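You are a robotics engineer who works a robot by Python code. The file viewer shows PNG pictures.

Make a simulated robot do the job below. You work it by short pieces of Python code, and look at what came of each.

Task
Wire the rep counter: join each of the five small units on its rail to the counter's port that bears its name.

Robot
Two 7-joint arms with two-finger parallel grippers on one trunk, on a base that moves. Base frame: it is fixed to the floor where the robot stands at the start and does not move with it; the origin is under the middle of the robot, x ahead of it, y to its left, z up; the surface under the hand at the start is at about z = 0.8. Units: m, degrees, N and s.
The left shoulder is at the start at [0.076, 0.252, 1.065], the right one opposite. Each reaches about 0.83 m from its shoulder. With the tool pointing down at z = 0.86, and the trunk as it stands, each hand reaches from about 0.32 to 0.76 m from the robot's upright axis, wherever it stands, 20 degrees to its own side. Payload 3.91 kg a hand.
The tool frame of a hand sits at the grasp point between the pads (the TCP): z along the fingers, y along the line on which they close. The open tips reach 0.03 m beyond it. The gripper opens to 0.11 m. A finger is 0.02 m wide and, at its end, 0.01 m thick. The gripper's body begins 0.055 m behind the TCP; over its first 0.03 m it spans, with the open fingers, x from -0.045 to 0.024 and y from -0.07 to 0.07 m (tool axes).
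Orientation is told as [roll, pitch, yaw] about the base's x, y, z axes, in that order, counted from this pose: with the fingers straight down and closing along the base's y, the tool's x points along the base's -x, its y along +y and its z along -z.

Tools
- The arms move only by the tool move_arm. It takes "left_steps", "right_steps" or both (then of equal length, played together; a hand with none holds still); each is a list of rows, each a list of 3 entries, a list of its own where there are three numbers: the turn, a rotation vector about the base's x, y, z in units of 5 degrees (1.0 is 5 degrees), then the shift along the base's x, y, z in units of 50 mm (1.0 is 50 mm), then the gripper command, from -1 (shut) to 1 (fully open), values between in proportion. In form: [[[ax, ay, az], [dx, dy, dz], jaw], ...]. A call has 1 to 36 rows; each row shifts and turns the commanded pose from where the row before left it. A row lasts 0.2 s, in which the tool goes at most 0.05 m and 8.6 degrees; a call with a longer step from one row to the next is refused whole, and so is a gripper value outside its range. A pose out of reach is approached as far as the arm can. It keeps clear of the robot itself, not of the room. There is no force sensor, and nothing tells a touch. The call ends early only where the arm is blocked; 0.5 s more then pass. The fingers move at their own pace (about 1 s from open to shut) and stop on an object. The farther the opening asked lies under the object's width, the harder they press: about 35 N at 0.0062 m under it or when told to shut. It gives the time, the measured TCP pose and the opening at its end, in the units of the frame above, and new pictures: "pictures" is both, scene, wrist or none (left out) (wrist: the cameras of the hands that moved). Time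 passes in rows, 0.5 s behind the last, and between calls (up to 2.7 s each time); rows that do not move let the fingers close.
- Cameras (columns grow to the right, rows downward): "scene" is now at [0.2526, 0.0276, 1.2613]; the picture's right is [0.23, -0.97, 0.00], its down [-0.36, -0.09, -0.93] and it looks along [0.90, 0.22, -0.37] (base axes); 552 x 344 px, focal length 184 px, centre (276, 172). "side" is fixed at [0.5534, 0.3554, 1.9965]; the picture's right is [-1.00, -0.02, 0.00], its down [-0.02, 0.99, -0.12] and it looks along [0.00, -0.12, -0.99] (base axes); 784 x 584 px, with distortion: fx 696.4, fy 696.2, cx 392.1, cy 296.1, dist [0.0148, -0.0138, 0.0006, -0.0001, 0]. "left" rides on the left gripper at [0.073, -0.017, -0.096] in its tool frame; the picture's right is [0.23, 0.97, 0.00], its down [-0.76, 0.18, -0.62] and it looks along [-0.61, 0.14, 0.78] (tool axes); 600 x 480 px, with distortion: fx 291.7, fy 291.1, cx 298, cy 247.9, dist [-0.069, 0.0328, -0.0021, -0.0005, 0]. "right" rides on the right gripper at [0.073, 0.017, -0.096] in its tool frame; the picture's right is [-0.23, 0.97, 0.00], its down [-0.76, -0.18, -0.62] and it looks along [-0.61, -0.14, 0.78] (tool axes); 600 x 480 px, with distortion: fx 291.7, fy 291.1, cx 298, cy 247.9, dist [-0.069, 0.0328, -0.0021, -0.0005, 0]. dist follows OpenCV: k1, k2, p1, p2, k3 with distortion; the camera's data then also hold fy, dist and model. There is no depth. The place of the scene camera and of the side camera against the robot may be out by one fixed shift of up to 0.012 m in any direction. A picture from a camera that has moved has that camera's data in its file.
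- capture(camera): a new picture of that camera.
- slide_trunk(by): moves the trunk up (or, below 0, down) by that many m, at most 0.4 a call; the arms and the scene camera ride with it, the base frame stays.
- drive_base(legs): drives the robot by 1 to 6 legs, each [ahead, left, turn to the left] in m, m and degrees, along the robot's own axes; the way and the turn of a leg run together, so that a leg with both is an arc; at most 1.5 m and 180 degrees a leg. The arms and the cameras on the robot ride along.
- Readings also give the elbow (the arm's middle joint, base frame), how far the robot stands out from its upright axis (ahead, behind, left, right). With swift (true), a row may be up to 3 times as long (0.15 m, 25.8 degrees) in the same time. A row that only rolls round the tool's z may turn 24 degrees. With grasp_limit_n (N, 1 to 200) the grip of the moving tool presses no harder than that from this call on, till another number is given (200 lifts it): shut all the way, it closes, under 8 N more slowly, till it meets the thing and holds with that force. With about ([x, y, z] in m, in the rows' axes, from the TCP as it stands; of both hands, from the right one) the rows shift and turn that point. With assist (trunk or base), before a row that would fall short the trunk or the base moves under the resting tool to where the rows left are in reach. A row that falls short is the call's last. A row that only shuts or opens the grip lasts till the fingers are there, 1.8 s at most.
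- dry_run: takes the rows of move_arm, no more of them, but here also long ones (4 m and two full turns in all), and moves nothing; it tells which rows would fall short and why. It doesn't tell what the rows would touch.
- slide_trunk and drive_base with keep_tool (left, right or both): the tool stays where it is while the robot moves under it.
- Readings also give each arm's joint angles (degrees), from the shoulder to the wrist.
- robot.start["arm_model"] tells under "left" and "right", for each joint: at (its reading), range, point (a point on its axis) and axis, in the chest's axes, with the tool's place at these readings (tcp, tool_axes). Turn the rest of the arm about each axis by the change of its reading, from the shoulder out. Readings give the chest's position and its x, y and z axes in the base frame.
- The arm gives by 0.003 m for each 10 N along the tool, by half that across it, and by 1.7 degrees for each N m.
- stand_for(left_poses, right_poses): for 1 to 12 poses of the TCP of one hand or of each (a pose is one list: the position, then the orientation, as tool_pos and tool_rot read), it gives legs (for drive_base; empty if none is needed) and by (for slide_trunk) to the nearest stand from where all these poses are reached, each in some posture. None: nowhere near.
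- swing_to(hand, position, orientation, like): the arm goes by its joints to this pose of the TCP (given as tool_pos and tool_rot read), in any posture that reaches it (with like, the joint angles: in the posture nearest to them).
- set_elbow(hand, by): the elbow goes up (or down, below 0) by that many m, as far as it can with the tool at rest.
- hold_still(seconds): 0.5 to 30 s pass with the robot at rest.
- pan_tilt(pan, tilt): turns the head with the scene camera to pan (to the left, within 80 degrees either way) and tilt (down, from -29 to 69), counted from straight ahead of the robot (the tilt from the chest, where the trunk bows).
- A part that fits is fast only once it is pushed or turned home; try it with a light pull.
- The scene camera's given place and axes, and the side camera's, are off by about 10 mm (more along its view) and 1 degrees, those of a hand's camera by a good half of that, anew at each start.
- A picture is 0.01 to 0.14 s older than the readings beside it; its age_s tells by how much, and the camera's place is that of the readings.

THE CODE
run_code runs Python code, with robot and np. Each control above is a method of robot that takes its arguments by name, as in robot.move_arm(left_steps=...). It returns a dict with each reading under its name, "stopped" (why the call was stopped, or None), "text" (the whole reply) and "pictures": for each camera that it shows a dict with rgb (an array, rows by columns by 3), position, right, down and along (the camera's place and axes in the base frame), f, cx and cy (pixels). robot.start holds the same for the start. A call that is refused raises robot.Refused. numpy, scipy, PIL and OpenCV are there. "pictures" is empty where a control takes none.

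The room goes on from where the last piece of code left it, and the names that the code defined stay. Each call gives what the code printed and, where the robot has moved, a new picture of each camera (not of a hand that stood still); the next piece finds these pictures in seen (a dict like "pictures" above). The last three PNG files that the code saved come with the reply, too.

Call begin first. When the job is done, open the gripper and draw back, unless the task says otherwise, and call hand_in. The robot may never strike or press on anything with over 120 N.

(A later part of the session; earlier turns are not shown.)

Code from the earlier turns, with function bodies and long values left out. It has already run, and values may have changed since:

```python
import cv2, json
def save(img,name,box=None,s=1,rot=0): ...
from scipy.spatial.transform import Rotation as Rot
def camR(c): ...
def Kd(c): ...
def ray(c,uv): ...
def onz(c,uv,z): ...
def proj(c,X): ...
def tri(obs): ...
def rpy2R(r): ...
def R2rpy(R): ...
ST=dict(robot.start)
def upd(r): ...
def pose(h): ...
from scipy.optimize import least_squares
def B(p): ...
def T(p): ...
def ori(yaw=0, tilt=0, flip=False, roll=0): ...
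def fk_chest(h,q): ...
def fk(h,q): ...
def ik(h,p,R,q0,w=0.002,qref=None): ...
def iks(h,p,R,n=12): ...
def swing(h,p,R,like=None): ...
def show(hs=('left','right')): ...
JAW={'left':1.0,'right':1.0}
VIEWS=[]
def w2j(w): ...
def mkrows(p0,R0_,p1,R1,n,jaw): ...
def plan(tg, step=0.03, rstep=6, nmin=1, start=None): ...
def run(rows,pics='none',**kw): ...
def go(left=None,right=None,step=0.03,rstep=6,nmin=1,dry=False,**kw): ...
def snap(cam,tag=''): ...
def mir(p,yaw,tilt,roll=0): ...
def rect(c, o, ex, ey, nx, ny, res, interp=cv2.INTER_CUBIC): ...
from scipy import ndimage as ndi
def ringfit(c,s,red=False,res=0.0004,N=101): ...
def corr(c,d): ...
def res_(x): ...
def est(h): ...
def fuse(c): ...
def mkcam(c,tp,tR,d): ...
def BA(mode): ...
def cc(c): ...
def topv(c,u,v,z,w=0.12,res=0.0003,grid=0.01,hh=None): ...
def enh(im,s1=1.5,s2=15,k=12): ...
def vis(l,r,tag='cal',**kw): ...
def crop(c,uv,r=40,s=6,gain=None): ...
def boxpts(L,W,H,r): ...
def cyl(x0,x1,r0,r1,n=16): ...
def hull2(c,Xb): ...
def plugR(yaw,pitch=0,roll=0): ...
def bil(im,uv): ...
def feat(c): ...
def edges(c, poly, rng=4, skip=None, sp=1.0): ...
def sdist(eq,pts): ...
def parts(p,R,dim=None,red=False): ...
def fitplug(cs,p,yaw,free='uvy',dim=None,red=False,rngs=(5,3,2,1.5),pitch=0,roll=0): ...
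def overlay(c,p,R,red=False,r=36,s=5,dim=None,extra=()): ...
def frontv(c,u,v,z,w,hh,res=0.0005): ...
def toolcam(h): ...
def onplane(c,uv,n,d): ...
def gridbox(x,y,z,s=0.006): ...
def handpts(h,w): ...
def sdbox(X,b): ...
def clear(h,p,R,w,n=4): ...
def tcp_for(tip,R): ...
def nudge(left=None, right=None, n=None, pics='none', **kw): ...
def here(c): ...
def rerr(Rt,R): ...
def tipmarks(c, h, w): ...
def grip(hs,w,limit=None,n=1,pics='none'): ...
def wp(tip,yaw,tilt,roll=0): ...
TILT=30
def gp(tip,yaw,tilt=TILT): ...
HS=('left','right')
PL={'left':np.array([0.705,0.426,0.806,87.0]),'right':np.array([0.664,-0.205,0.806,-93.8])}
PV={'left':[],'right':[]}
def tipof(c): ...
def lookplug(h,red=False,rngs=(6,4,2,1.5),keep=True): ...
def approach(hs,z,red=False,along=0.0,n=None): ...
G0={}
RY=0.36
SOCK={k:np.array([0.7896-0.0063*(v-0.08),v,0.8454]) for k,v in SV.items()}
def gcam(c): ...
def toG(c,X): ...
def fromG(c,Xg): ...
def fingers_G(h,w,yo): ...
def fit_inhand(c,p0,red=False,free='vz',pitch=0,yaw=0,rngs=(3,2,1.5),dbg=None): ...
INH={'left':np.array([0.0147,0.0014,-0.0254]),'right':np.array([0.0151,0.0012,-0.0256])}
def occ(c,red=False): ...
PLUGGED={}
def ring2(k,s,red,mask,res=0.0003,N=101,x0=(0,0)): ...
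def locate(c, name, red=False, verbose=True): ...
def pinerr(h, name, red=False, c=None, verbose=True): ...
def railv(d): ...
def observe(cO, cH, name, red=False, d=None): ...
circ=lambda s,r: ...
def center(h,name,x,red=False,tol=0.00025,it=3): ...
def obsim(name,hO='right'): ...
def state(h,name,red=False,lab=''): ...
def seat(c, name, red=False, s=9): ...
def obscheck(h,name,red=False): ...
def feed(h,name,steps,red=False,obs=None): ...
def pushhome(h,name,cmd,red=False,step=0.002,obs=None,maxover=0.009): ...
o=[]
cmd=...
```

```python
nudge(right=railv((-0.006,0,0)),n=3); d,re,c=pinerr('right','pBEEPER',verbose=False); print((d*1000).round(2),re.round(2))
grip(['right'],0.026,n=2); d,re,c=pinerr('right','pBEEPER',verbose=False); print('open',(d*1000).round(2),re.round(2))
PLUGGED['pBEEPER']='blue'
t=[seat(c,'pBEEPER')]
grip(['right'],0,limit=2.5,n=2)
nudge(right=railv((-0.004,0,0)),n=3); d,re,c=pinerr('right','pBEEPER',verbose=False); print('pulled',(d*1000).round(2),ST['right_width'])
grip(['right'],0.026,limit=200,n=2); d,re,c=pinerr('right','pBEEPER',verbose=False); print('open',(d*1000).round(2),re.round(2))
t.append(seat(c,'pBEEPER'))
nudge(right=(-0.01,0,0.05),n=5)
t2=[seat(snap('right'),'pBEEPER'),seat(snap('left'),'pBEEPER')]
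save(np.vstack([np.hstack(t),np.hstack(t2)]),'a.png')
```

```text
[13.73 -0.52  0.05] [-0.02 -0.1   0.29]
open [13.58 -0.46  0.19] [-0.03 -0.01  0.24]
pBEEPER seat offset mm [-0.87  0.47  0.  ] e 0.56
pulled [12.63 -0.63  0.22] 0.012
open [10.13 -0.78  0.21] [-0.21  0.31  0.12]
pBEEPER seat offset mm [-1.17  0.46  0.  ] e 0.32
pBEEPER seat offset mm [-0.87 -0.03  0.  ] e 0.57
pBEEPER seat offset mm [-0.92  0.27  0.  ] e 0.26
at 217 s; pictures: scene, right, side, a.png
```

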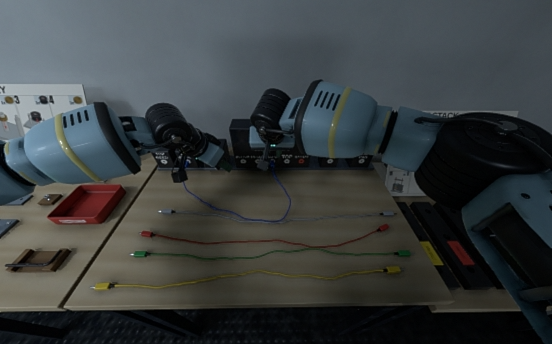

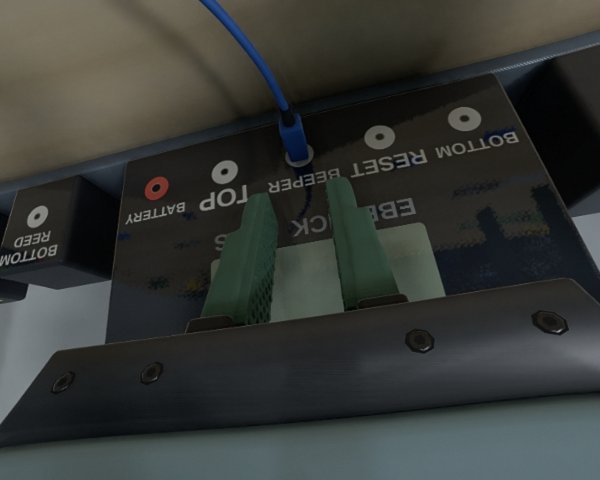

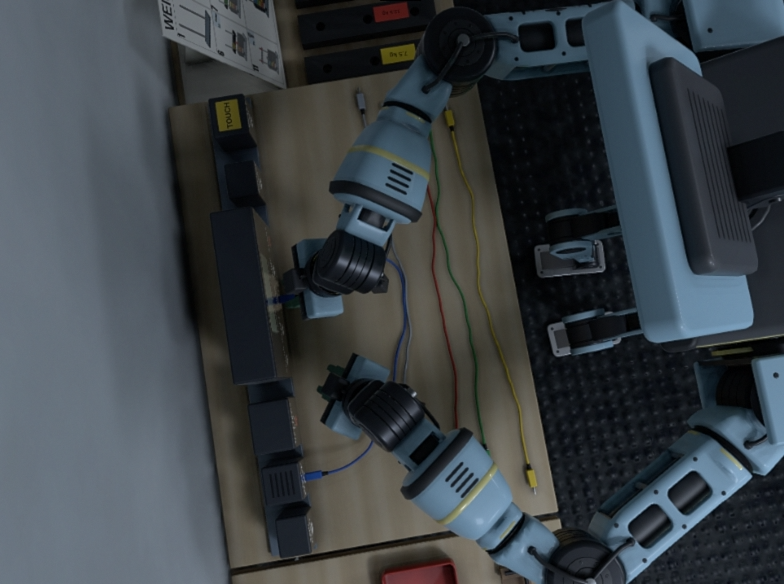

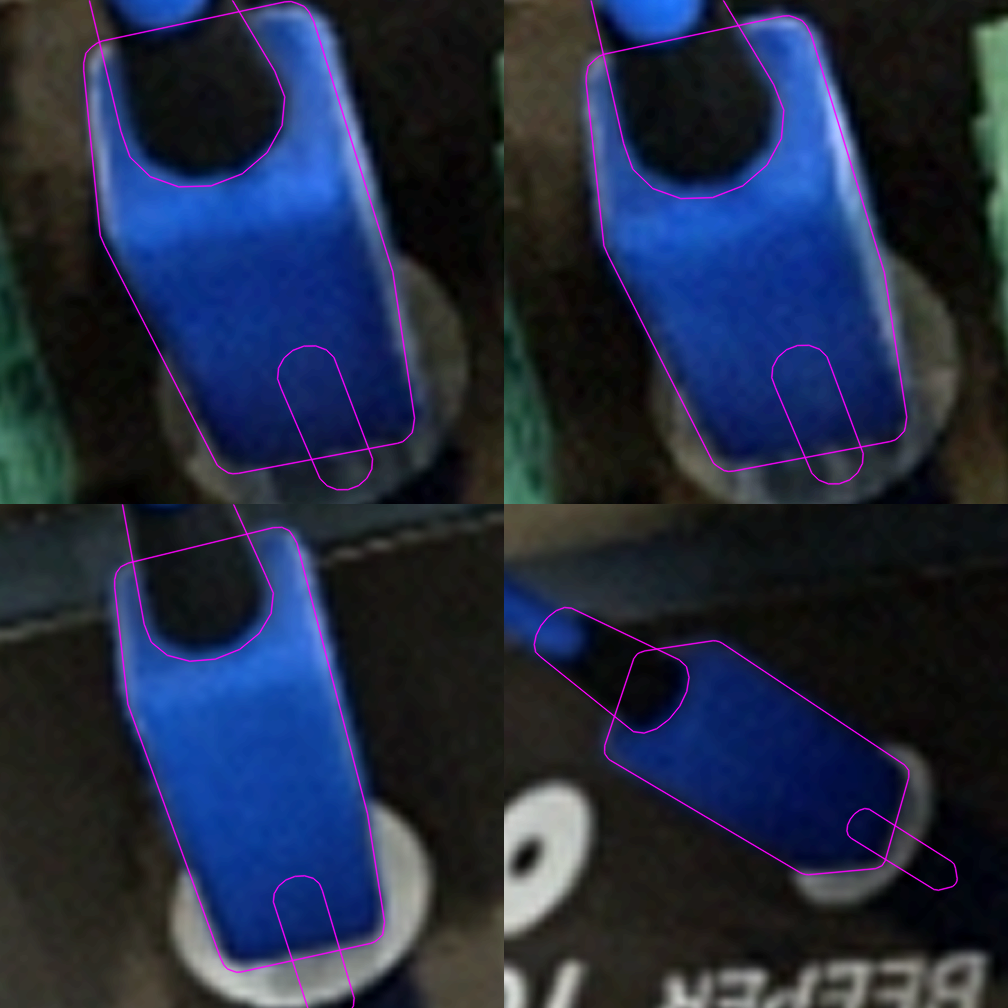

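```python
def ring3(k,s,red,mask,res=0.0003,N=101):
    g=rect(k,s,(0,-1,0),(0,0,-1),N,N,res)[...,0].astype(float); g=cv2.GaussianBlur(g,(0,0),0.8)
    kk=dict(k);kk['rgb']=255-mask; ok=(rect(kk,s,(0,-1,0),(0,0,-1),N,N,res,cv2.INTER_LINEAR)>250).astype(float)
    c=np.zeros(2); an=np.radians(np.arange(0,360,4)); D=np.c_[np.cos(an),np.sin(an)]; m=res*1000
    for rng in (2.2,1.3):
        rs=np.arange(9.15-rng,9.15+rng+.01,0.1); Pp=(c+D[:,None]*rs[None,:,None])/m+(N-1)/2
        pr=ndi.map_coordinates(g,[Pp[...,1],Pp[...,0]],order=1,mode='nearest')
        core=np.abs(rs-9.15)<1.01
        good=ndi.map_coordinates(ok,[Pp[...,1],Pp[...,0]],order=1)[:,core].min(1)>0.99
        gr=-(pr[:,2:]-pr[:,:-2]); rr=rs[1:-1]; pts=[]
        for i in np.where(good)[0]:
            j=gr[i].argmax(); con=pr[i,:j+1].max()-pr[i,j:].min()
            if con<10 or con<0.3*pr[i].max() or j in(0,len(rr)-1): continue
            w=np.maximum(gr[i]-0.5*gr[i,j],0)*(np.abs(rr-rr[j])<0.8); pts.append(c+D[i]*(w@rr)/w.sum())
        if len(pts)<14: return None
        pts=np.array(pts)
        s_=least_squares(lambda q:np.r_[np.linalg.norm(pts-q,axis=1)-RR0,q*0.02],c,loss='cauchy',f_scale=0.15); c=s_.x
    r=s_.fun[:-2]; inl=np.abs(r)<0.25
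    if inl.sum()<14: return None
    nn=(pts[inl]-c)/RR0
    Wm=nn.T@nn/45.
    return np.array(s)+np.array([0,-c[0],-c[1]])/1000,Wm,inl.sum()/90,np.median(np.abs(r))
RR0=9.12
def locate(c,name,red=False,verbose=True):
    k=cc(c);mask=occ(c,red);ob=[]
    m2=np.zeros_like(mask)
    for n in PLUGGED:
        if (B(SOCK[n])-k['position'])@k['along']<0.08 or abs(SOCK[n][1]-SOCK[name][1])>0.2: continue
        bx,pin,boot=parts(SOCK[n]+railv((-0.015,0,0)),plugR(RY),dict(L=.028,W=.012,H=.012,r=.001))
        for X in (bx,boot): cv2.fillConvexPoly(m2,np.round(hull2(k,X)[0]*16).astype(np.int32),255,8,4)
    mask=np.maximum(mask,m2)
    for n,s in SOCK.items():
        if abs(s[1]-SOCK[name][1])>0.125: continue
        uv=proj(k,B(s))
        if not(5<uv[0]<595 and 5<uv[1]<475): continue
        r=ring3(k,s,'BATT' in n,mask)
        if r is None or r[3]>0.2: continue
        ob.append((n,proj(k,B(r[0])),np.linalg.cholesky(r[1]+1e-4*np.eye(2)).T,r[2],(r[0]-s)*1000))
    if not ob: print('NO RINGS'); return np.zeros(3),[]
    def f(x):
        k2=dict(k);k2['position']=k['position']+B(x[:3]/1000)
        R2=Rot.from_rotvec(B(x[3:]),degrees=True).as_matrix()@camR(k);k2['right'],k2['down'],k2['along']=R2.T
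        out=[]
        for n,uv,Lw,cov,_ in ob:
            X=T(onplane(k2,uv,B((1,0,0)),SOCK[n][0])); out.append(Lw@((X-SOCK[n])[1:]*1000)/(0.1 if n==name else 0.15)*min(1,cov/0.6)**0.5)
        return np.r_[np.concatenate(out),x[:3]/0.7,x[3:]/0.15]
    s=least_squares(f,np.zeros(6)); x=s.x
    Rc=Rot.from_rotvec(x[3:],degrees=True); lever=SOCK[name]-T(k['position'])
    e=x[:3]/1000+Rc.apply(lever)-lever
    if verbose: print('  rings',[(n,float(round(cov,2)),d[1:].round(2).tolist()) for n,uv,_,cov,d in ob],'e',(e*1000).round(2),'chi',np.abs(s.fun[:-6]).max().round(1))
    return e,ob
for c in VIEWS[-2:]: locate(c,'pBEEPER')
sv=dict(PLUGGED);PLUGGED.clear()
for c in [x for x in VIEWS if x['tag']=='pBEEPER' and x['cam']=='right'][-12:-5:2]: pinerr('right','pBEEPER',c=c)
for c in [x for x in VIEWS if x['tag']=='uBEEPER' and x['cam']=='left'][-9:-1:2]: pinerr('left','uBEEPER',c=c)
PLUGGED.update(sv)
```

```text
rings [('pBOTTOM', 0.98, [0.31, 0.92]), ('pRESET', 0.93, [0.64, 1.01]), ('pBEEPER', 0.53, [0.96, 1.07]), ('pTOP', 1.0, [1.42, 1.2]), ('pBATTERY', 1.0, [1.67, 1.29])] e [-0.99 -0.85 -0.29] chi 0.7
  rings [('pBOTTOM', 0.76, [-0.56, 0.91]), ('pBEEPER', 0.39, [-0.41, 0.81]), ('pTOP', 0.94, [-0.2, 0.94]), ('pBATTERY', 0.71, [0.18, 0.8])] e [-0.4   0.74 -0.63] chi 0.8
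  rings [('pBOTTOM', 1.0, [0.02, 0.58]), ('pRESET', 1.0, [0.04, 0.67]), ('pTOP', 0.74, [0.22, 0.87]), ('pBATTERY', 1.0, [0.16, 0.94])] e [-0.12 -0.07 -0.7 ] chi 0.4
right pBEEPER pin-socket mm [ 6.42 -0.56  0.08] rot [-0.   -0.27  0.22]
  rings [('pBOTTOM', 1.0, [0.96, 0.62]), ('pRESET', 1.0, [0.84, 0.67]), ('pTOP', 0.8, [0.68, 0.86]), ('pBATTERY', 1.0, [0.51, 0.94])] e [ 0.28 -0.72 -0.91] chi 0.4
right pBEEPER pin-socket mm [ 8.65 -0.49  0.1 ] rot [ 0.14 -0.47  0.46]
  rings [('pBOTTOM', 0.78, [-0.7, 1.75]), ('pRESET', 0.99, [-0.24, 1.77]), ('pTOP', 0.84, [0.99, 2.09]), ('pBATTERY', 0.8, [1.49, 2.17])] e [-1.46 -0.15 -1.14] chi 0.5
right pBEEPER pin-socket mm [11.32 -0.54  0.05] rot [ 0.21 -0.55  0.45]
  rings [('pBOTTOM', 1.0, [0.17, 0.32]), ('pRESET', 1.0, [0.1, 0.44]), ('pTOP', 1.0, [0.04, 0.74]), ('pBATTERY', 1.0, [-0.09, 0.89])] e [ 0.14 -0.05 -0.67] chi 0.4
right pBEEPER pin-socket mm [13.68 -0.53  0.03] rot [ 0.26 -0.67  0.46]
  rings [('uTOP', 0.97, [0.29, 0.14]), ('uBATTERY', 1.0, [0.8, 0.38])] e [-0.42 -0.51 -0.04] chi 0.2
left uBEEPER pin-socket mm [6.36 0.21 0.22] rot [0.04 0.02 0.06]
  rings [('uTOP', 1.0, [0.43, 0.74]), ('uBATTERY', 1.0, [1.12, 1.15])] e [-0.57 -0.71 -0.63] chi 0.3
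left uBEEPER pin-socket mm [9.14 0.39 0.3 ] rot [ 0.06 -0.53  0.18]
  rings [('uTOP', 1.0, [1.2, 0.28]), ('uBATTERY', 1.0, [0.6, 0.65])] e [ 0.44 -0.74 -0.68] chi 0.3
left uBEEPER pin-socket mm [9.4  0.32 0.32] rot [ 0.   -0.37  0.06]
  rings [('uTOP', 1.0, [0.74, 0.02]), ('uBATTERY', 1.0, [1.17, 0.26])] e [-0.34 -0.87  0.04] chi 0.2
left uBEEPER pin-socket mm [14.12  0.36  0.21] rot [-0.03 -0.42 -0.01]
at 217 s; pictures: none, as the robot has not moved
```

```python
YC={'left':0.0011,'right':0.0018}; YOFF=dict(YC)
ZEFF={'left':0.8063,'right':0.8070}; ALONG={'left':0.0,'right':-0.0005}
def hover(pl,pr,w=0.032,z=0.87):
    for h,p in zip(HS,(pl,pr)):
        JAW[h]=w2j(w); PL[h]=np.array([p[0],p[1],ZEFF[h],p[2]]); PV[h]=[]
    up={}
    for h in HS:
        p,R=pose(h); p=T(p); up[h]=(np.array([min(p[0],0.70),p[1],max(p[2],0.95)]),R)
    go(left=[up['left'],gp((pl[0],pl[1],0.93),pl[2]),gp((pl[0],pl[1],z),pl[2])],right=[up['right'],gp((pr[0],pr[1],0.93),pr[2]),gp((pr[0],pr[1],z),pr[2])])
    show()
hover((0.609,0.380,90),(0.601,-0.256,-92))
t=[lookplug(h,keep=False)[2] for h in HS]; save(np.hstack(t),'a.png',s=1.5)
```

```text
off left [-0.8  1.6  0.3] [-0.1  -0.35  0.1 ]
left T [0.6082 0.3676 0.8945] rpy [ -0.4 -29.9  90.3] w 0.032 q [140.1, 34.4, -117.1, 97.4, -92.5, 97.8, -30.7] elb [0.4251 0.5041 1.1471]
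right T [ 0.6024 -0.242   0.8935] rpy [ -0.1 -29.7 -91.9] w 0.0319 q [138.7, 41.7, -115.2, 98.5, -96.3, 99.2, -34.8] elb [ 0.4018 -0.3655  1.1309]
left plug [ 0.6089  0.3806  0.8063 88.9258] e 0.28 tip [0.6069 0.3818 0.8702] rot [ 0.06  0.35 -1.17]
right plug [  0.6026  -0.254    0.807  -88.2007] e 0.27 tip [ 0.6038 -0.2566  0.8695] rot [-0.3  -0.07  3.8 ]
at 223 s; pictures: scene, right, left, side, a.png
```

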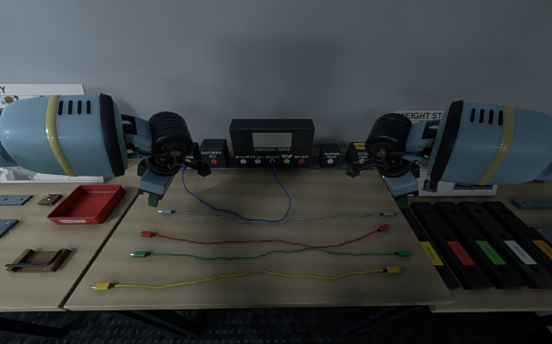

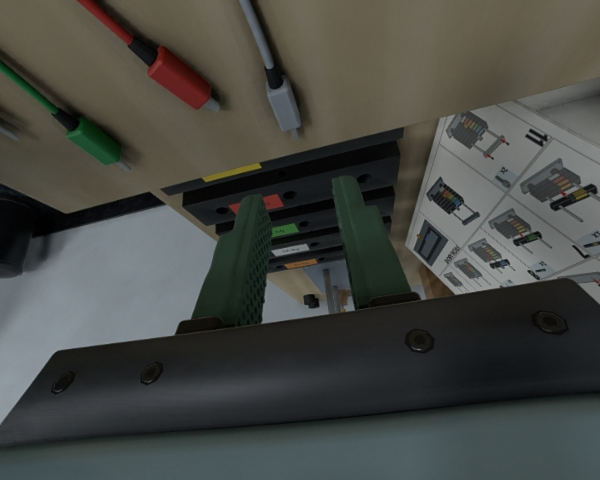

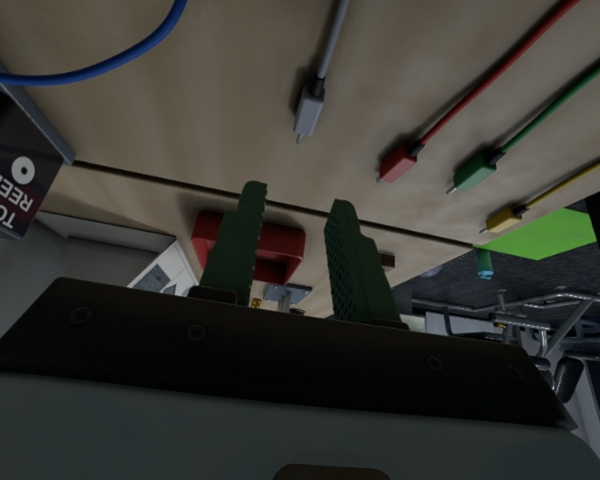

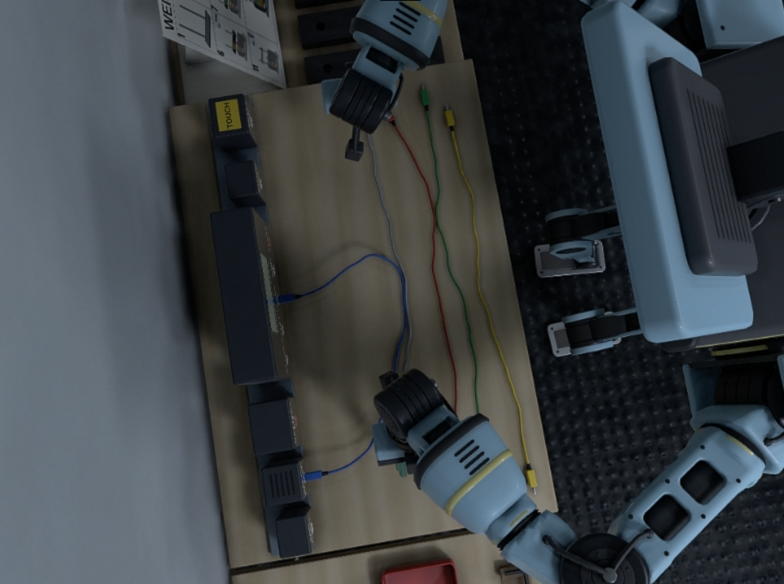

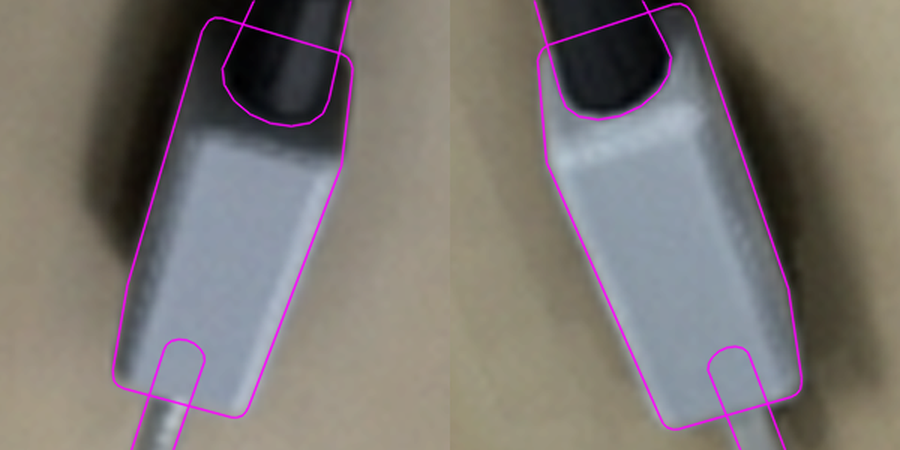

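```python
def descend(hs=HS,red=False,zs=(0.845,0.822,None)):
    ES={h:[] for h in hs};t=[]
    for z in zs:
        mv={}
        for h in hs:
            c,v,im=lookplug(h,red,rngs=(4,3,2,1.5));t.append(im); ES[h].append(v[:4]); PL[h]=np.mean(ES[h],0); m=PL[h]
            tp,R=tipof(c); d=np.array([np.cos(np.radians(m[3])),np.sin(np.radians(m[3])),0])
            mv[h]=(np.array([m[0],m[1],z or ZEFF[h]+0.0003])+ALONG[h]*d-tp,rerr(ori(m[3],TILT),R))
        nudge(**mv,n=4)
    for h in hs:
        c,v,im=lookplug(h,red,rngs=(3,2,1.5)); t.append(im); G0[h]=(c,v,PL[h].copy())
        print(h,'G by last',toG(c,v[:3]),'G by mean',toG(c,PL[h][:3]))
    n=len(hs); save(np.vstack([np.hstack(t[i::n]) for i in range(n)]),'a.png')
descend()
```

```text
left plug [ 0.6089  0.3806  0.8063 88.8678] e 0.32 tip [0.6069 0.3818 0.8702] rot [ 0.06  0.35 -1.22]
right plug [  0.6026  -0.2539   0.807  -88.2382] e 0.27 tip [ 0.6038 -0.2566  0.8695] rot [-0.3  -0.07  3.77]
left plug [ 0.6092  0.3792  0.8063 89.0992] e 0.37 tip [0.6095 0.3803 0.8439] rot [0.02 0.03 0.4 ]
right plug [  0.6017  -0.2538   0.807  -88.1581] e 0.32 tip [ 0.6016 -0.2527  0.8456] rot [ 0.21 -0.   -0.13]
left plug [ 0.609   0.3796  0.8063 88.6738] e 0.33 tip [0.6096 0.3784 0.8225] rot [ 0.06  0.01 -0.1 ]
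right plug [  0.6018  -0.254    0.807  -87.97  ] e 0.23 tip [ 0.6021 -0.2547  0.8214] rot [-0.19 -0.18  0.64]
left plug [ 0.6093  0.3793  0.8063 89.9649] e 0.24 tip [0.6089 0.3813 0.8062] rot [-0.02 -0.05  0.64]
left G by last [ 0.0119  0.0006 -0.0242] G by mean [ 0.0124  0.0009 -0.0242]
right plug [  0.6021  -0.2529   0.807  -88.0055] e 0.17 tip [ 0.603  -0.2531  0.8082] rot [0.27 0.25 0.02]
right G by last [ 0.0138  0.0009 -0.0254] G by mean [ 0.0147  0.0008 -0.0254]
at 226 s; pictures: scene, right, left, side, a.png
```

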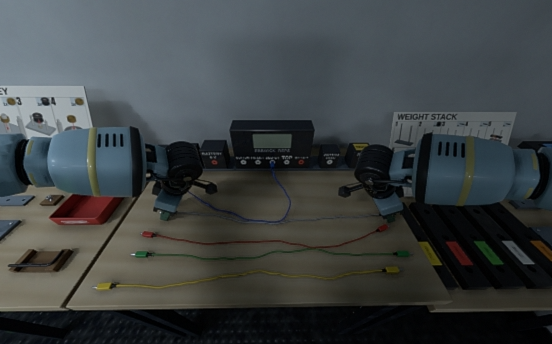

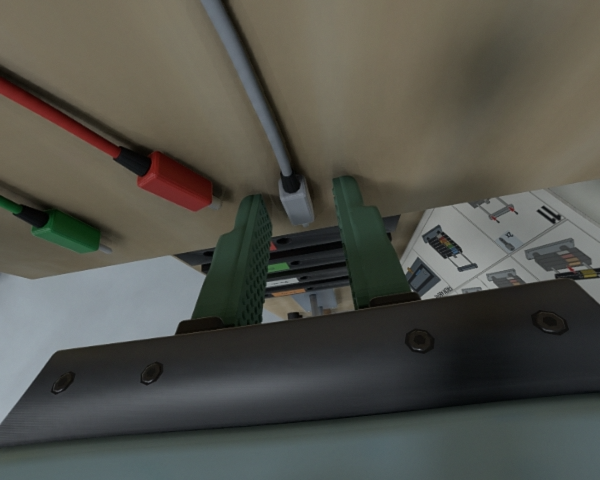

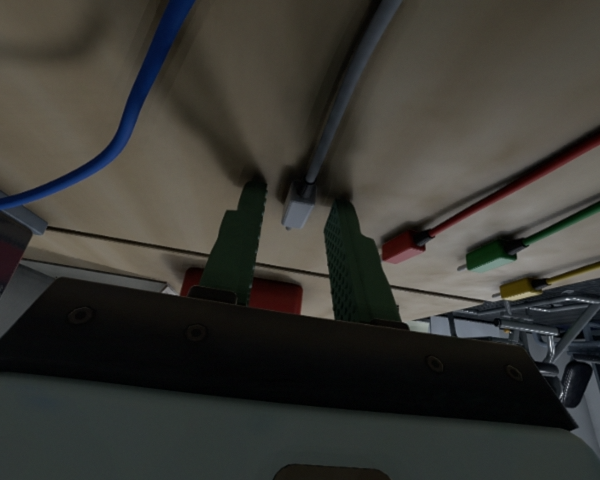

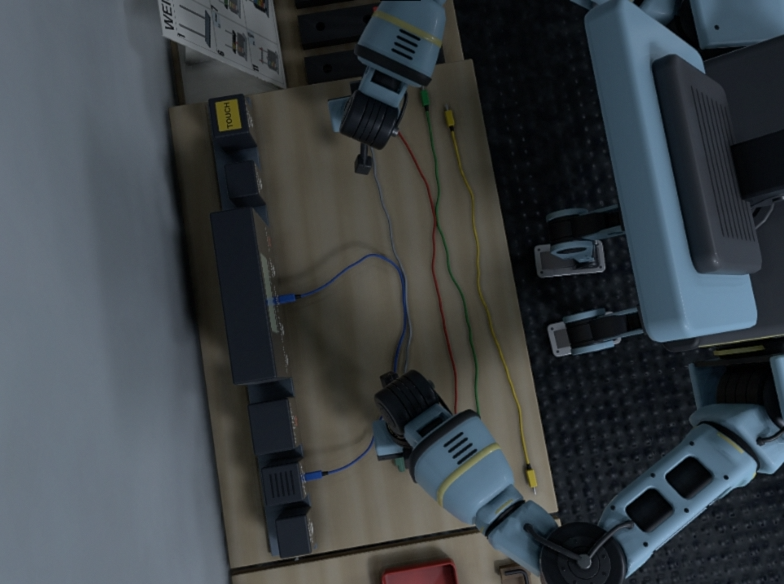

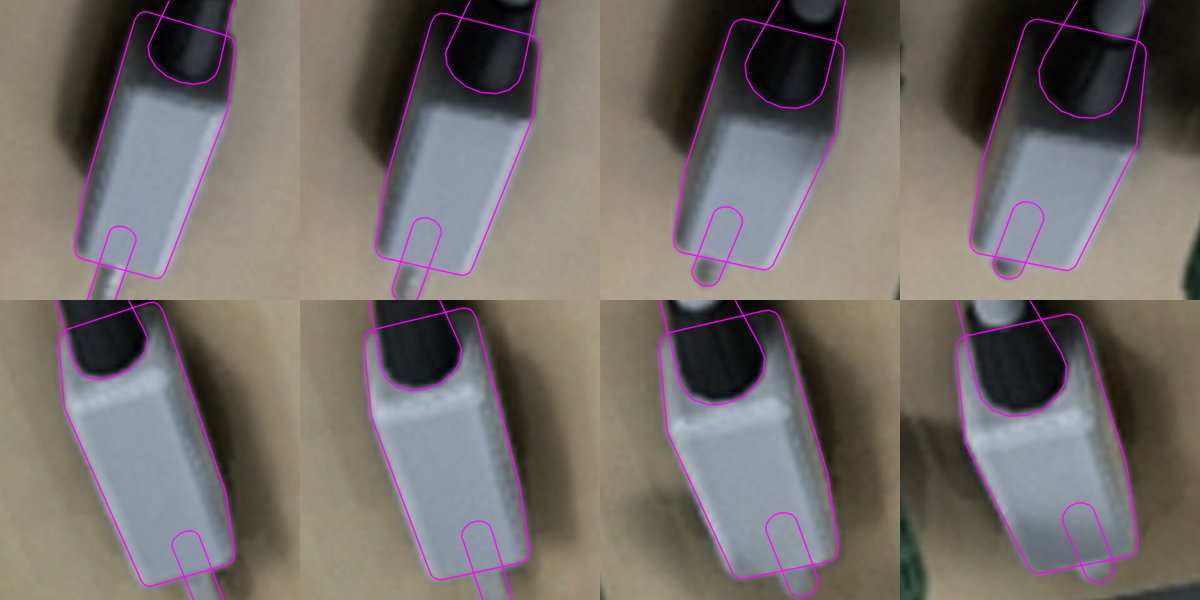

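```python
def close_lift(hs=HS,red=False,lift=0.025):
    grip(hs,0,limit=15,n=1); grip(hs,0,limit=200,n=2); print('widths',[ST[h+'_width'] for h in hs])
    mv={}
    for h in hs:
        a=np.radians(PL[h][3]); mv[h]=(-0.004*np.cos(a),-0.004*np.sin(a),lift)
    nudge(**mv,n=4); t=[]
    for h in hs:
        c0,v0,m=G0[h]; g=0.5*(toG(c0,v0[:3])+toG(c0,m[:3])); g[1]=YC[h]; g[2]=toG(c0,v0[:3])[2]-0.48*(g[0]-toG(c0,v0[:3])[0])
        c=snap(h,'lift'); v,e,im=fit_inhand(c,g,red,free='vz'); v2,_,_=fit_inhand(c,g,red,free='vzp')
        print(h,'pre',g,'fit',v[:3],'e %.2f'%e,'pitch fit',v2[2:5]); t.append(im)
        INH[h]=np.array([g[0],YC[h],v[2]])
    save(np.hstack(t),'a.png'); print('widths',[ST[h+'_width'] for h in hs],INH)
close_lift()
```

```text
widths [0.0107, 0.0107]
left pre [ 0.0122  0.0011 -0.0243] fit [ 0.0122  0.0012 -0.0241] e 0.24 pitch fit [-0.0237  0.     -2.3049]
right pre [ 0.0143  0.0018 -0.0257] fit [ 0.0143  0.0018 -0.0254] e 0.17 pitch fit [-0.0253  0.     -0.5327]
widths [0.0107, 0.0107] {'left': array([ 0.0122,  0.0011, -0.0241]), 'right': array([ 0.0143,  0.0018, -0.0254])}
at 230 s; pictures: scene, right, left, side, a.png
```

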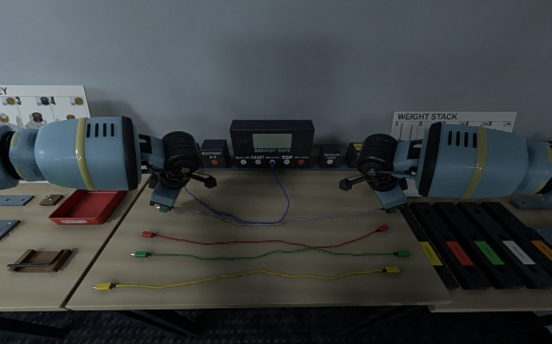

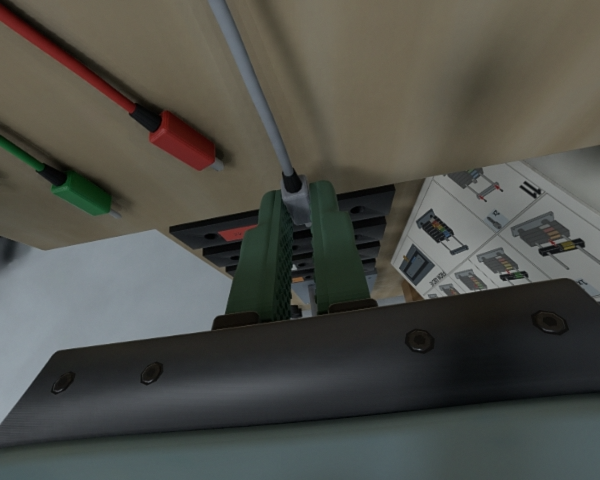

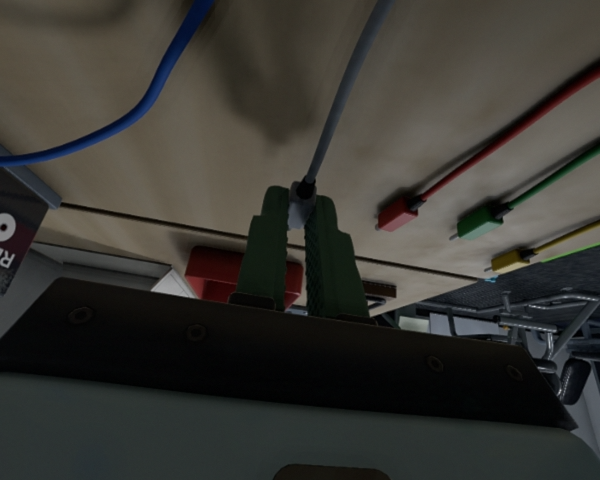

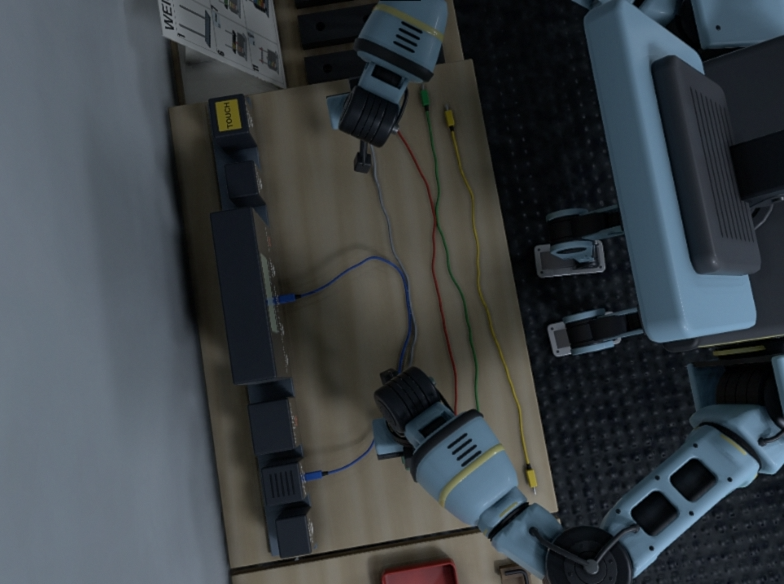

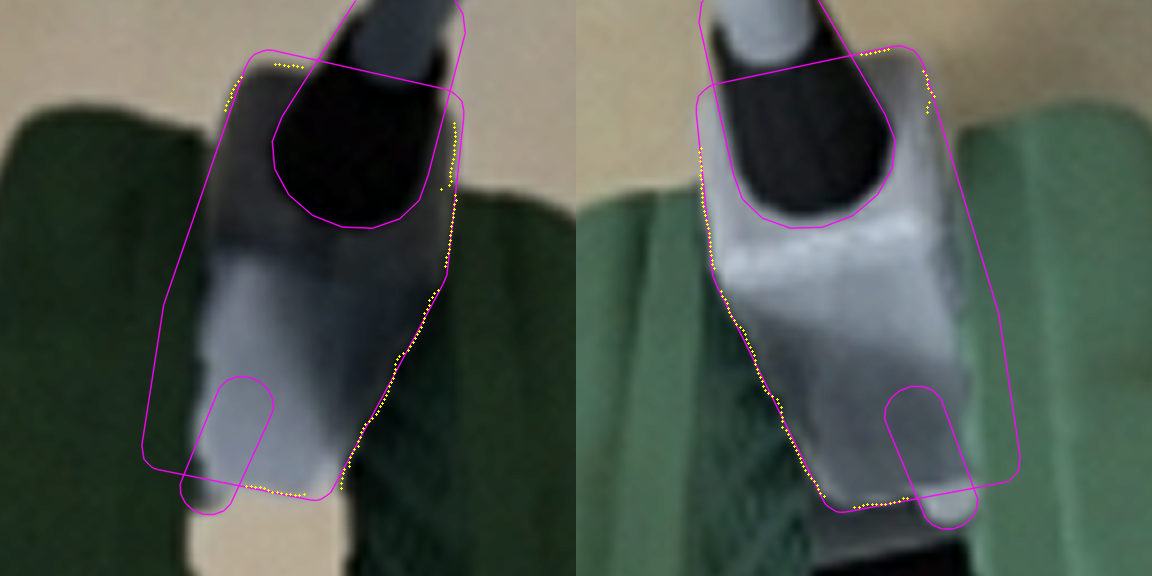

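```python
def carry(tl,tr,zc=0.92,um=None,dry=False):
    W={}
    for h,name in zip(HS,(tl,tr)):
        u0,v0,_,y0=PL[h]; v1=SOCK[name][1]; u1=um or max(u0,0.62); s=1 if h=='left' else -1
        W[h]=[gp((u0,v0-0.02*s,zc-0.03),y0*0.75),gp((u0+0.5*(u1-u0),v0-0.02*s+0.5*(v1-v0+0.02*s),zc),y0*0.3),gp((u1+0.02,v1,zc),0),gp((0.725,v1,0.865),RY)]
    go(left=W['left'],right=W['right'],dry=True,step=0.04,rstep=8)
    if not dry: go(left=W['left'],right=W['right'],step=0.015,rstep=4); show()
carry('pRESET','uRESET')
for h,n in zip(HS,('pRESET','uRESET')): pinerr(h,n)
```

```text
every row is in reach
left T [0.7107 0.1316 0.8885] rpy [  0.3 -29.8   0.1] w 0.0107 q [134.1, 14.2, -108.5, 84.0, -106.5, 66.6, -103.5] elb [0.4692 0.3903 1.1201]
right T [ 0.7104 -0.2298  0.8892] rpy [ -0.1 -29.7   0.3] w 0.0107 q [137.1, 50.9, -112.3, 94.6, -104.0, 57.4, -130.8] elb [ 0.371  -0.4054  1.1093]
  rings [('pBEEPER', 0.48, [0.34, 0.25]), ('pTOP', 1.0, [0.38, 0.3])] e [-0.13 -0.3  -0.19] chi 0.1
left pRESET pin-socket mm [-38.74   1.91  18.21] rot [-0.16 -0.18  0.16]
  rings [('uBOTTOM', 0.98, [0.22, 0.47])] e [-0.11 -0.26 -0.37] chi 0.1
right uRESET pin-socket mm [-38.74   1.45  17.99] rot [ 0.11 -0.32  0.11]
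at 236 s; pictures: scene, right, left, side
```

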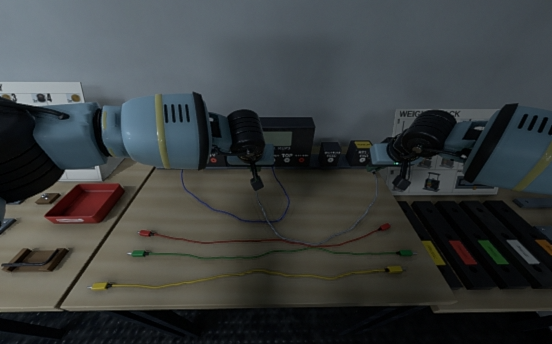

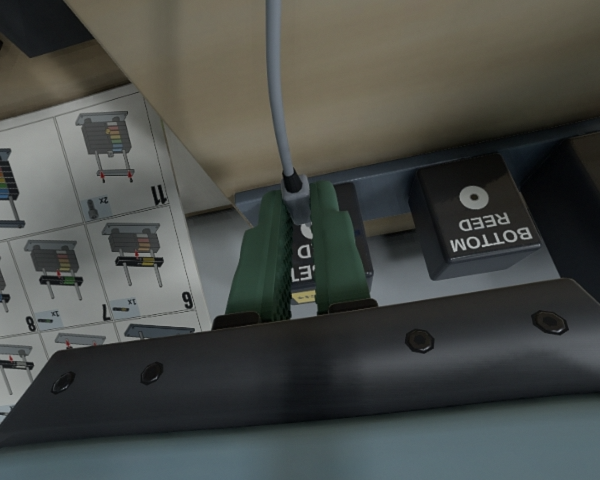

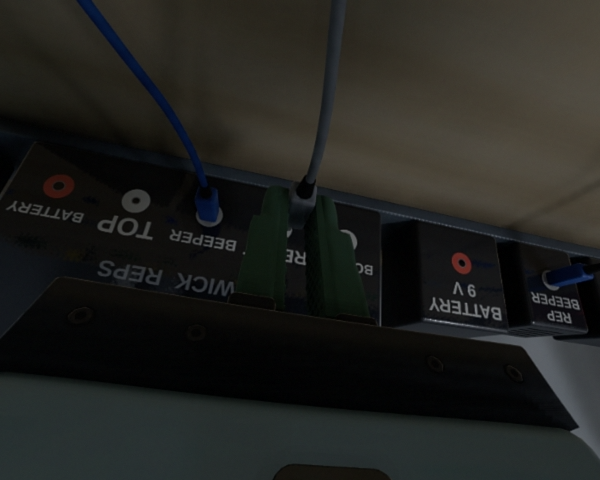

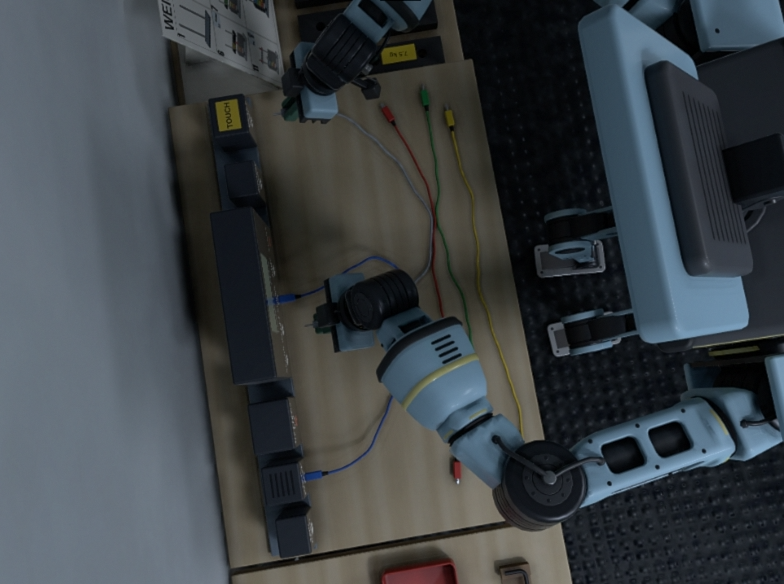

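```python
def preview(tg,red=False):
    mv={}
    for h,n in tg.items():
        d,re,c=pinerr(h,n,red,verbose=False); mv[h]=(railv(np.array([-0.013,-0.005 if h=='left' else 0.003,-0.003])-d),re)
    nudge(**mv,n=6); t=[]
    for h,n in tg.items():
        d,re,c=pinerr(h,n,red); t.append(crop(c,(300,228),40,7)[0])
    save(np.hstack(t),'b.png')
TG={'left':'pRESET','right':'uRESET'}
preview(TG)
for h,n in TG.items(): center(h,n,-0.003,it=4,tol=0.0004)
```

```text
rings [('pBOTTOM', 0.56, [-0.05, -0.4]), ('pBEEPER', 0.41, [-0.08, -0.15]), ('pTOP', 1.0, [0.1, -0.16])] e [-0.1   0.01  0.33] chi 0.4
left pRESET pin-socket mm [-11.09  -4.36  -3.77] rot [-0.17  0.21  0.17]
  rings [('uBOTTOM', 1.0, [0.55, 0.72])] e [-0.08 -0.53 -0.6 ] chi 0.1
right uRESET pin-socket mm [-12.02   3.69  -2.56] rot [ 0.12  0.13 -0.36]
left at [-11.23  -4.37  -3.51] rot [-0.17  0.22  0.17]
left at [-3.56 -0.28 -0.52] rot [-0.06  0.26  0.13]
left at [-3.67  0.27  0.25] rot [-0.15  0.26  0.12]
right at [-12.22   3.55  -2.57] rot [ 0.17  0.12 -0.28]
right at [-3.9  -0.07 -0.16] rot [ 0.21  0.1  -0.28]
at 240 s; pictures: scene, right, left, side, b.png
```

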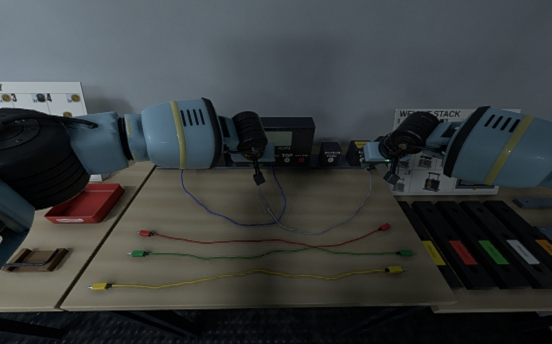

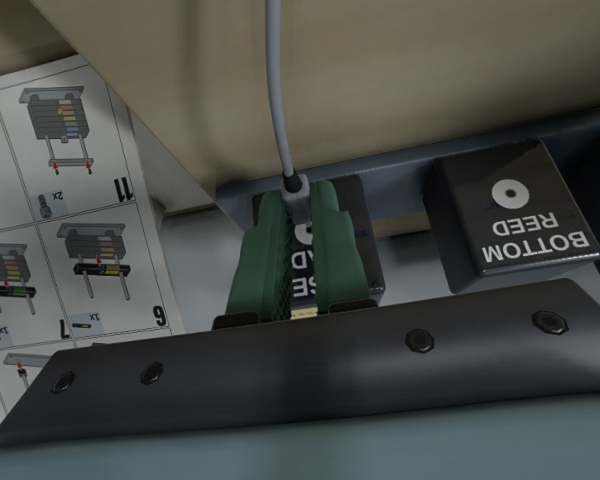

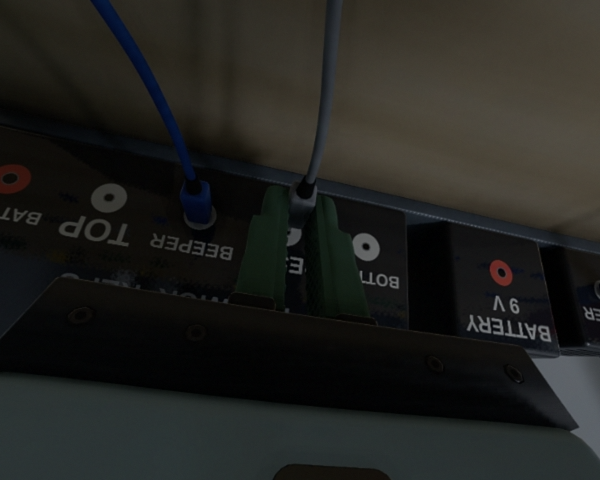

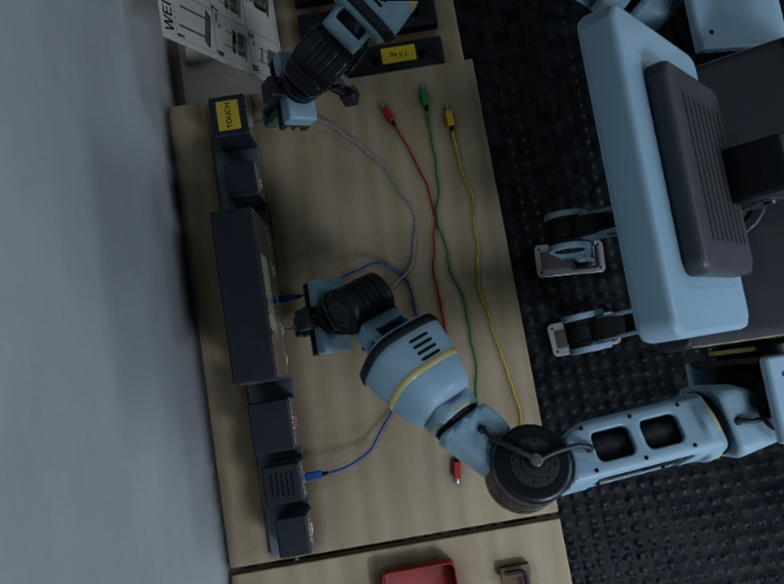

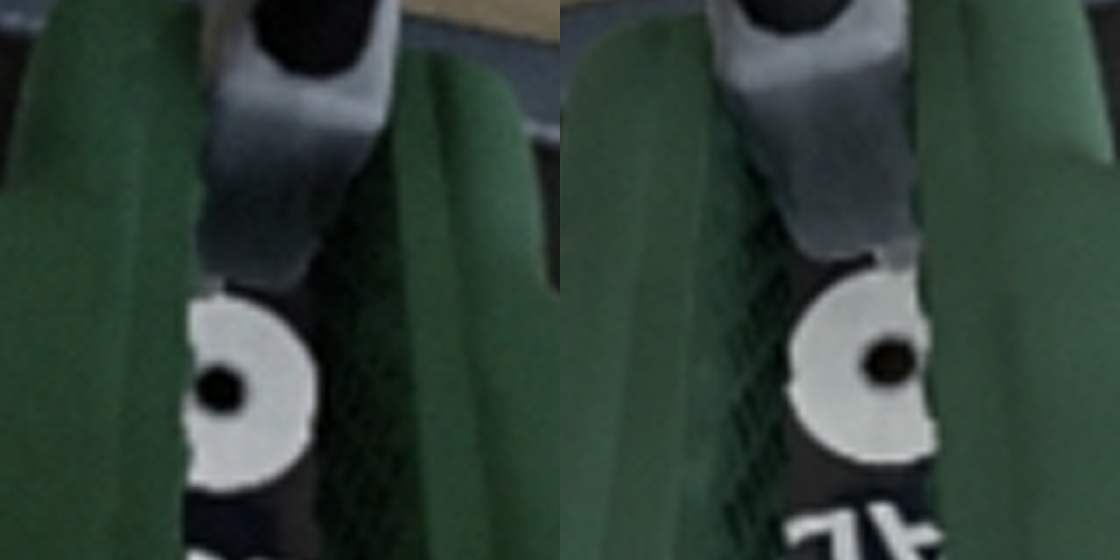

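```python
_ring3=ring3
def ring3(k,s,red,mask,res=0.0003,N=101):
    r=_ring3(k,s,red,mask,res,N)
    if r is not None and r[2]>0.3: return r
    nm=[n for n in SOCK if SOCK[n] is s][0]
    if nm in PLUGGED: return r
    r2=ring2(k,s,red,mask)
    if r2 is None or r2[2]>0.1: return r
    cov=r2[1]
    return r2[0],np.eye(2)*min(1,cov*2),min(1,cov*2),0.05
for h,n in TG.items():
    for c in [x for x in VIEWS if x['tag']==n and x['cam']==h][-3:]: pinerr(h,n,c=c)
```

```text
rings [('pBOTTOM', 0.56, [-0.04, -0.48]), ('pRESET', 0.66, [-0.0, -0.39]), ('pBEEPER', 0.4, [-0.02, -0.28]), ('pTOP', 1.0, [0.23, -0.24])] e [-0.22 -0.04  0.48] chi 0.4
left pRESET pin-socket mm [-11.24  -4.36  -3.5 ] rot [-0.17  0.22  0.17]
  rings [('pBOTTOM', 0.59, [0.21, 0.25]), ('pBEEPER', 0.49, [0.06, 0.56]), ('pTOP', 1.0, [0.33, 0.73])] e [-0.08 -0.17 -0.39] chi 0.6
left pRESET pin-socket mm [-3.56 -0.28 -0.52] rot [-0.06  0.26  0.13]
  rings [('pBOTTOM', 0.58, [0.49, -0.02]), ('pBEEPER', 0.44, [-0.0, 0.24]), ('pTOP', 1.0, [0.1, 0.33])] e [ 0.37 -0.21 -0.29] chi 0.6
left pRESET pin-socket mm [-3.67  0.27  0.25] rot [-0.15  0.26  0.12]
  rings [('uBOTTOM', 1.0, [0.55, 0.72]), ('uRESET', 0.74, [0.72, 1.04])] e [-0.39 -0.66 -0.83] chi 0.4
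right uRESET pin-socket mm [-12.34   3.56  -2.8 ] rot [ 0.12  0.13 -0.36]
  rings [('uBOTTOM', 1.0, [0.32, 0.74]), ('uRESET', 0.74, [0.55, 1.08])] e [-0.46 -0.49 -0.84] chi 0.4
right uRESET pin-socket mm [-12.55   3.42  -2.81] rot [ 0.17  0.12 -0.28]
  rings [('uBOTTOM', 1.0, [0.42, 0.14]), ('uRESET', 0.36, [0.25, 0.47])] e [ 0.07 -0.27 -0.4 ] chi 0.5
right uRESET pin-socket mm [-3.89 -0.01 -0.41] rot [ 0.21  0.1  -0.28]
at 240 s; pictures: none, as the robot has not moved
```

```python
def insert(h,name,red=False):
    full=0.0095 if red else 0.014
    d,_,c=pinerr(h,name,red,verbose=False); cmd=d[0]; log=[]; o=[]; ok=False; prev=d[0]
    for i in range(20):
        step=0.0015 if d[0]<0.001 else 0.002
        lat=-0.6*d*[0,1,1] if d[0]<0.0 else np.zeros(3)
        nudge(**{h:railv(np.array([step,0,0])+lat)},n=2); cmd+=step
        prev=d[0]; d,re,c=pinerr(h,name,red,verbose=False); log.append('%.1f:(%.1f %.1f %.1f)'%(cmd*1000,*(d*1000)))
        o.append(crop(c,(300,212),32,5)[0]); over=cmd-d[0]
        if d[0]<0.003 and over>0.003: print('MISS?'); break
        if d[0]>full-0.002 and over>0.0052 and d[0]-prev<0.0003: ok=True; break
        if over>0.008: print('over limit'); break
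    print(h,name,' '.join(log)); return ok,d,cmd,np.hstack(o[-4:])
RES={}
for h,n in TG.items(): RES[h]=insert(h,n)
save(np.vstack([RES[h][3] for h in TG]),'a.png'); print([RES[h][0] for h in TG])
```

```text
left pRESET -2.1:(-2.0 -0.5 0.4) -0.6:(-0.3 -0.1 0.4) 0.9:(0.9 -0.3 0.4) 2.4:(2.1 0.1 0.2) 4.4:(3.3 0.0 0.1) 6.4:(5.9 0.1 0.1) 8.4:(7.2 0.1 0.1) 10.4:(8.1 0.0 0.1) 12.4:(8.8 0.1 0.1) 14.4:(11.8 0.0 0.1) 16.4:(13.1 0.0 0.1) 18.4:(13.7 0.1 0.0) 20.4:(13.7 0.1 -0.0)
right uRESET -3.5:(-2.3 -1.1 -1.3) -2.0:(-0.8 0.4 -0.2) -0.5:(0.6 -0.6 0.7) 1.0:(2.6 0.2 -0.3) 3.0:(4.2 0.2 0.3) 5.0:(4.5 -0.2 0.7) 7.0:(7.7 0.1 0.2) 9.0:(8.7 -0.0 0.3) 11.0:(9.9 0.1 0.4) 13.0:(11.4 0.6 0.0) 15.0:(13.7 0.3 0.1) 17.0:(14.8 0.1 0.2) 19.0:(14.5 -0.1 0.4) 21.0:(14.4 -0.2 0.4)
[True, True]
at 257 s; pictures: scene, right, left, side, a.png
```

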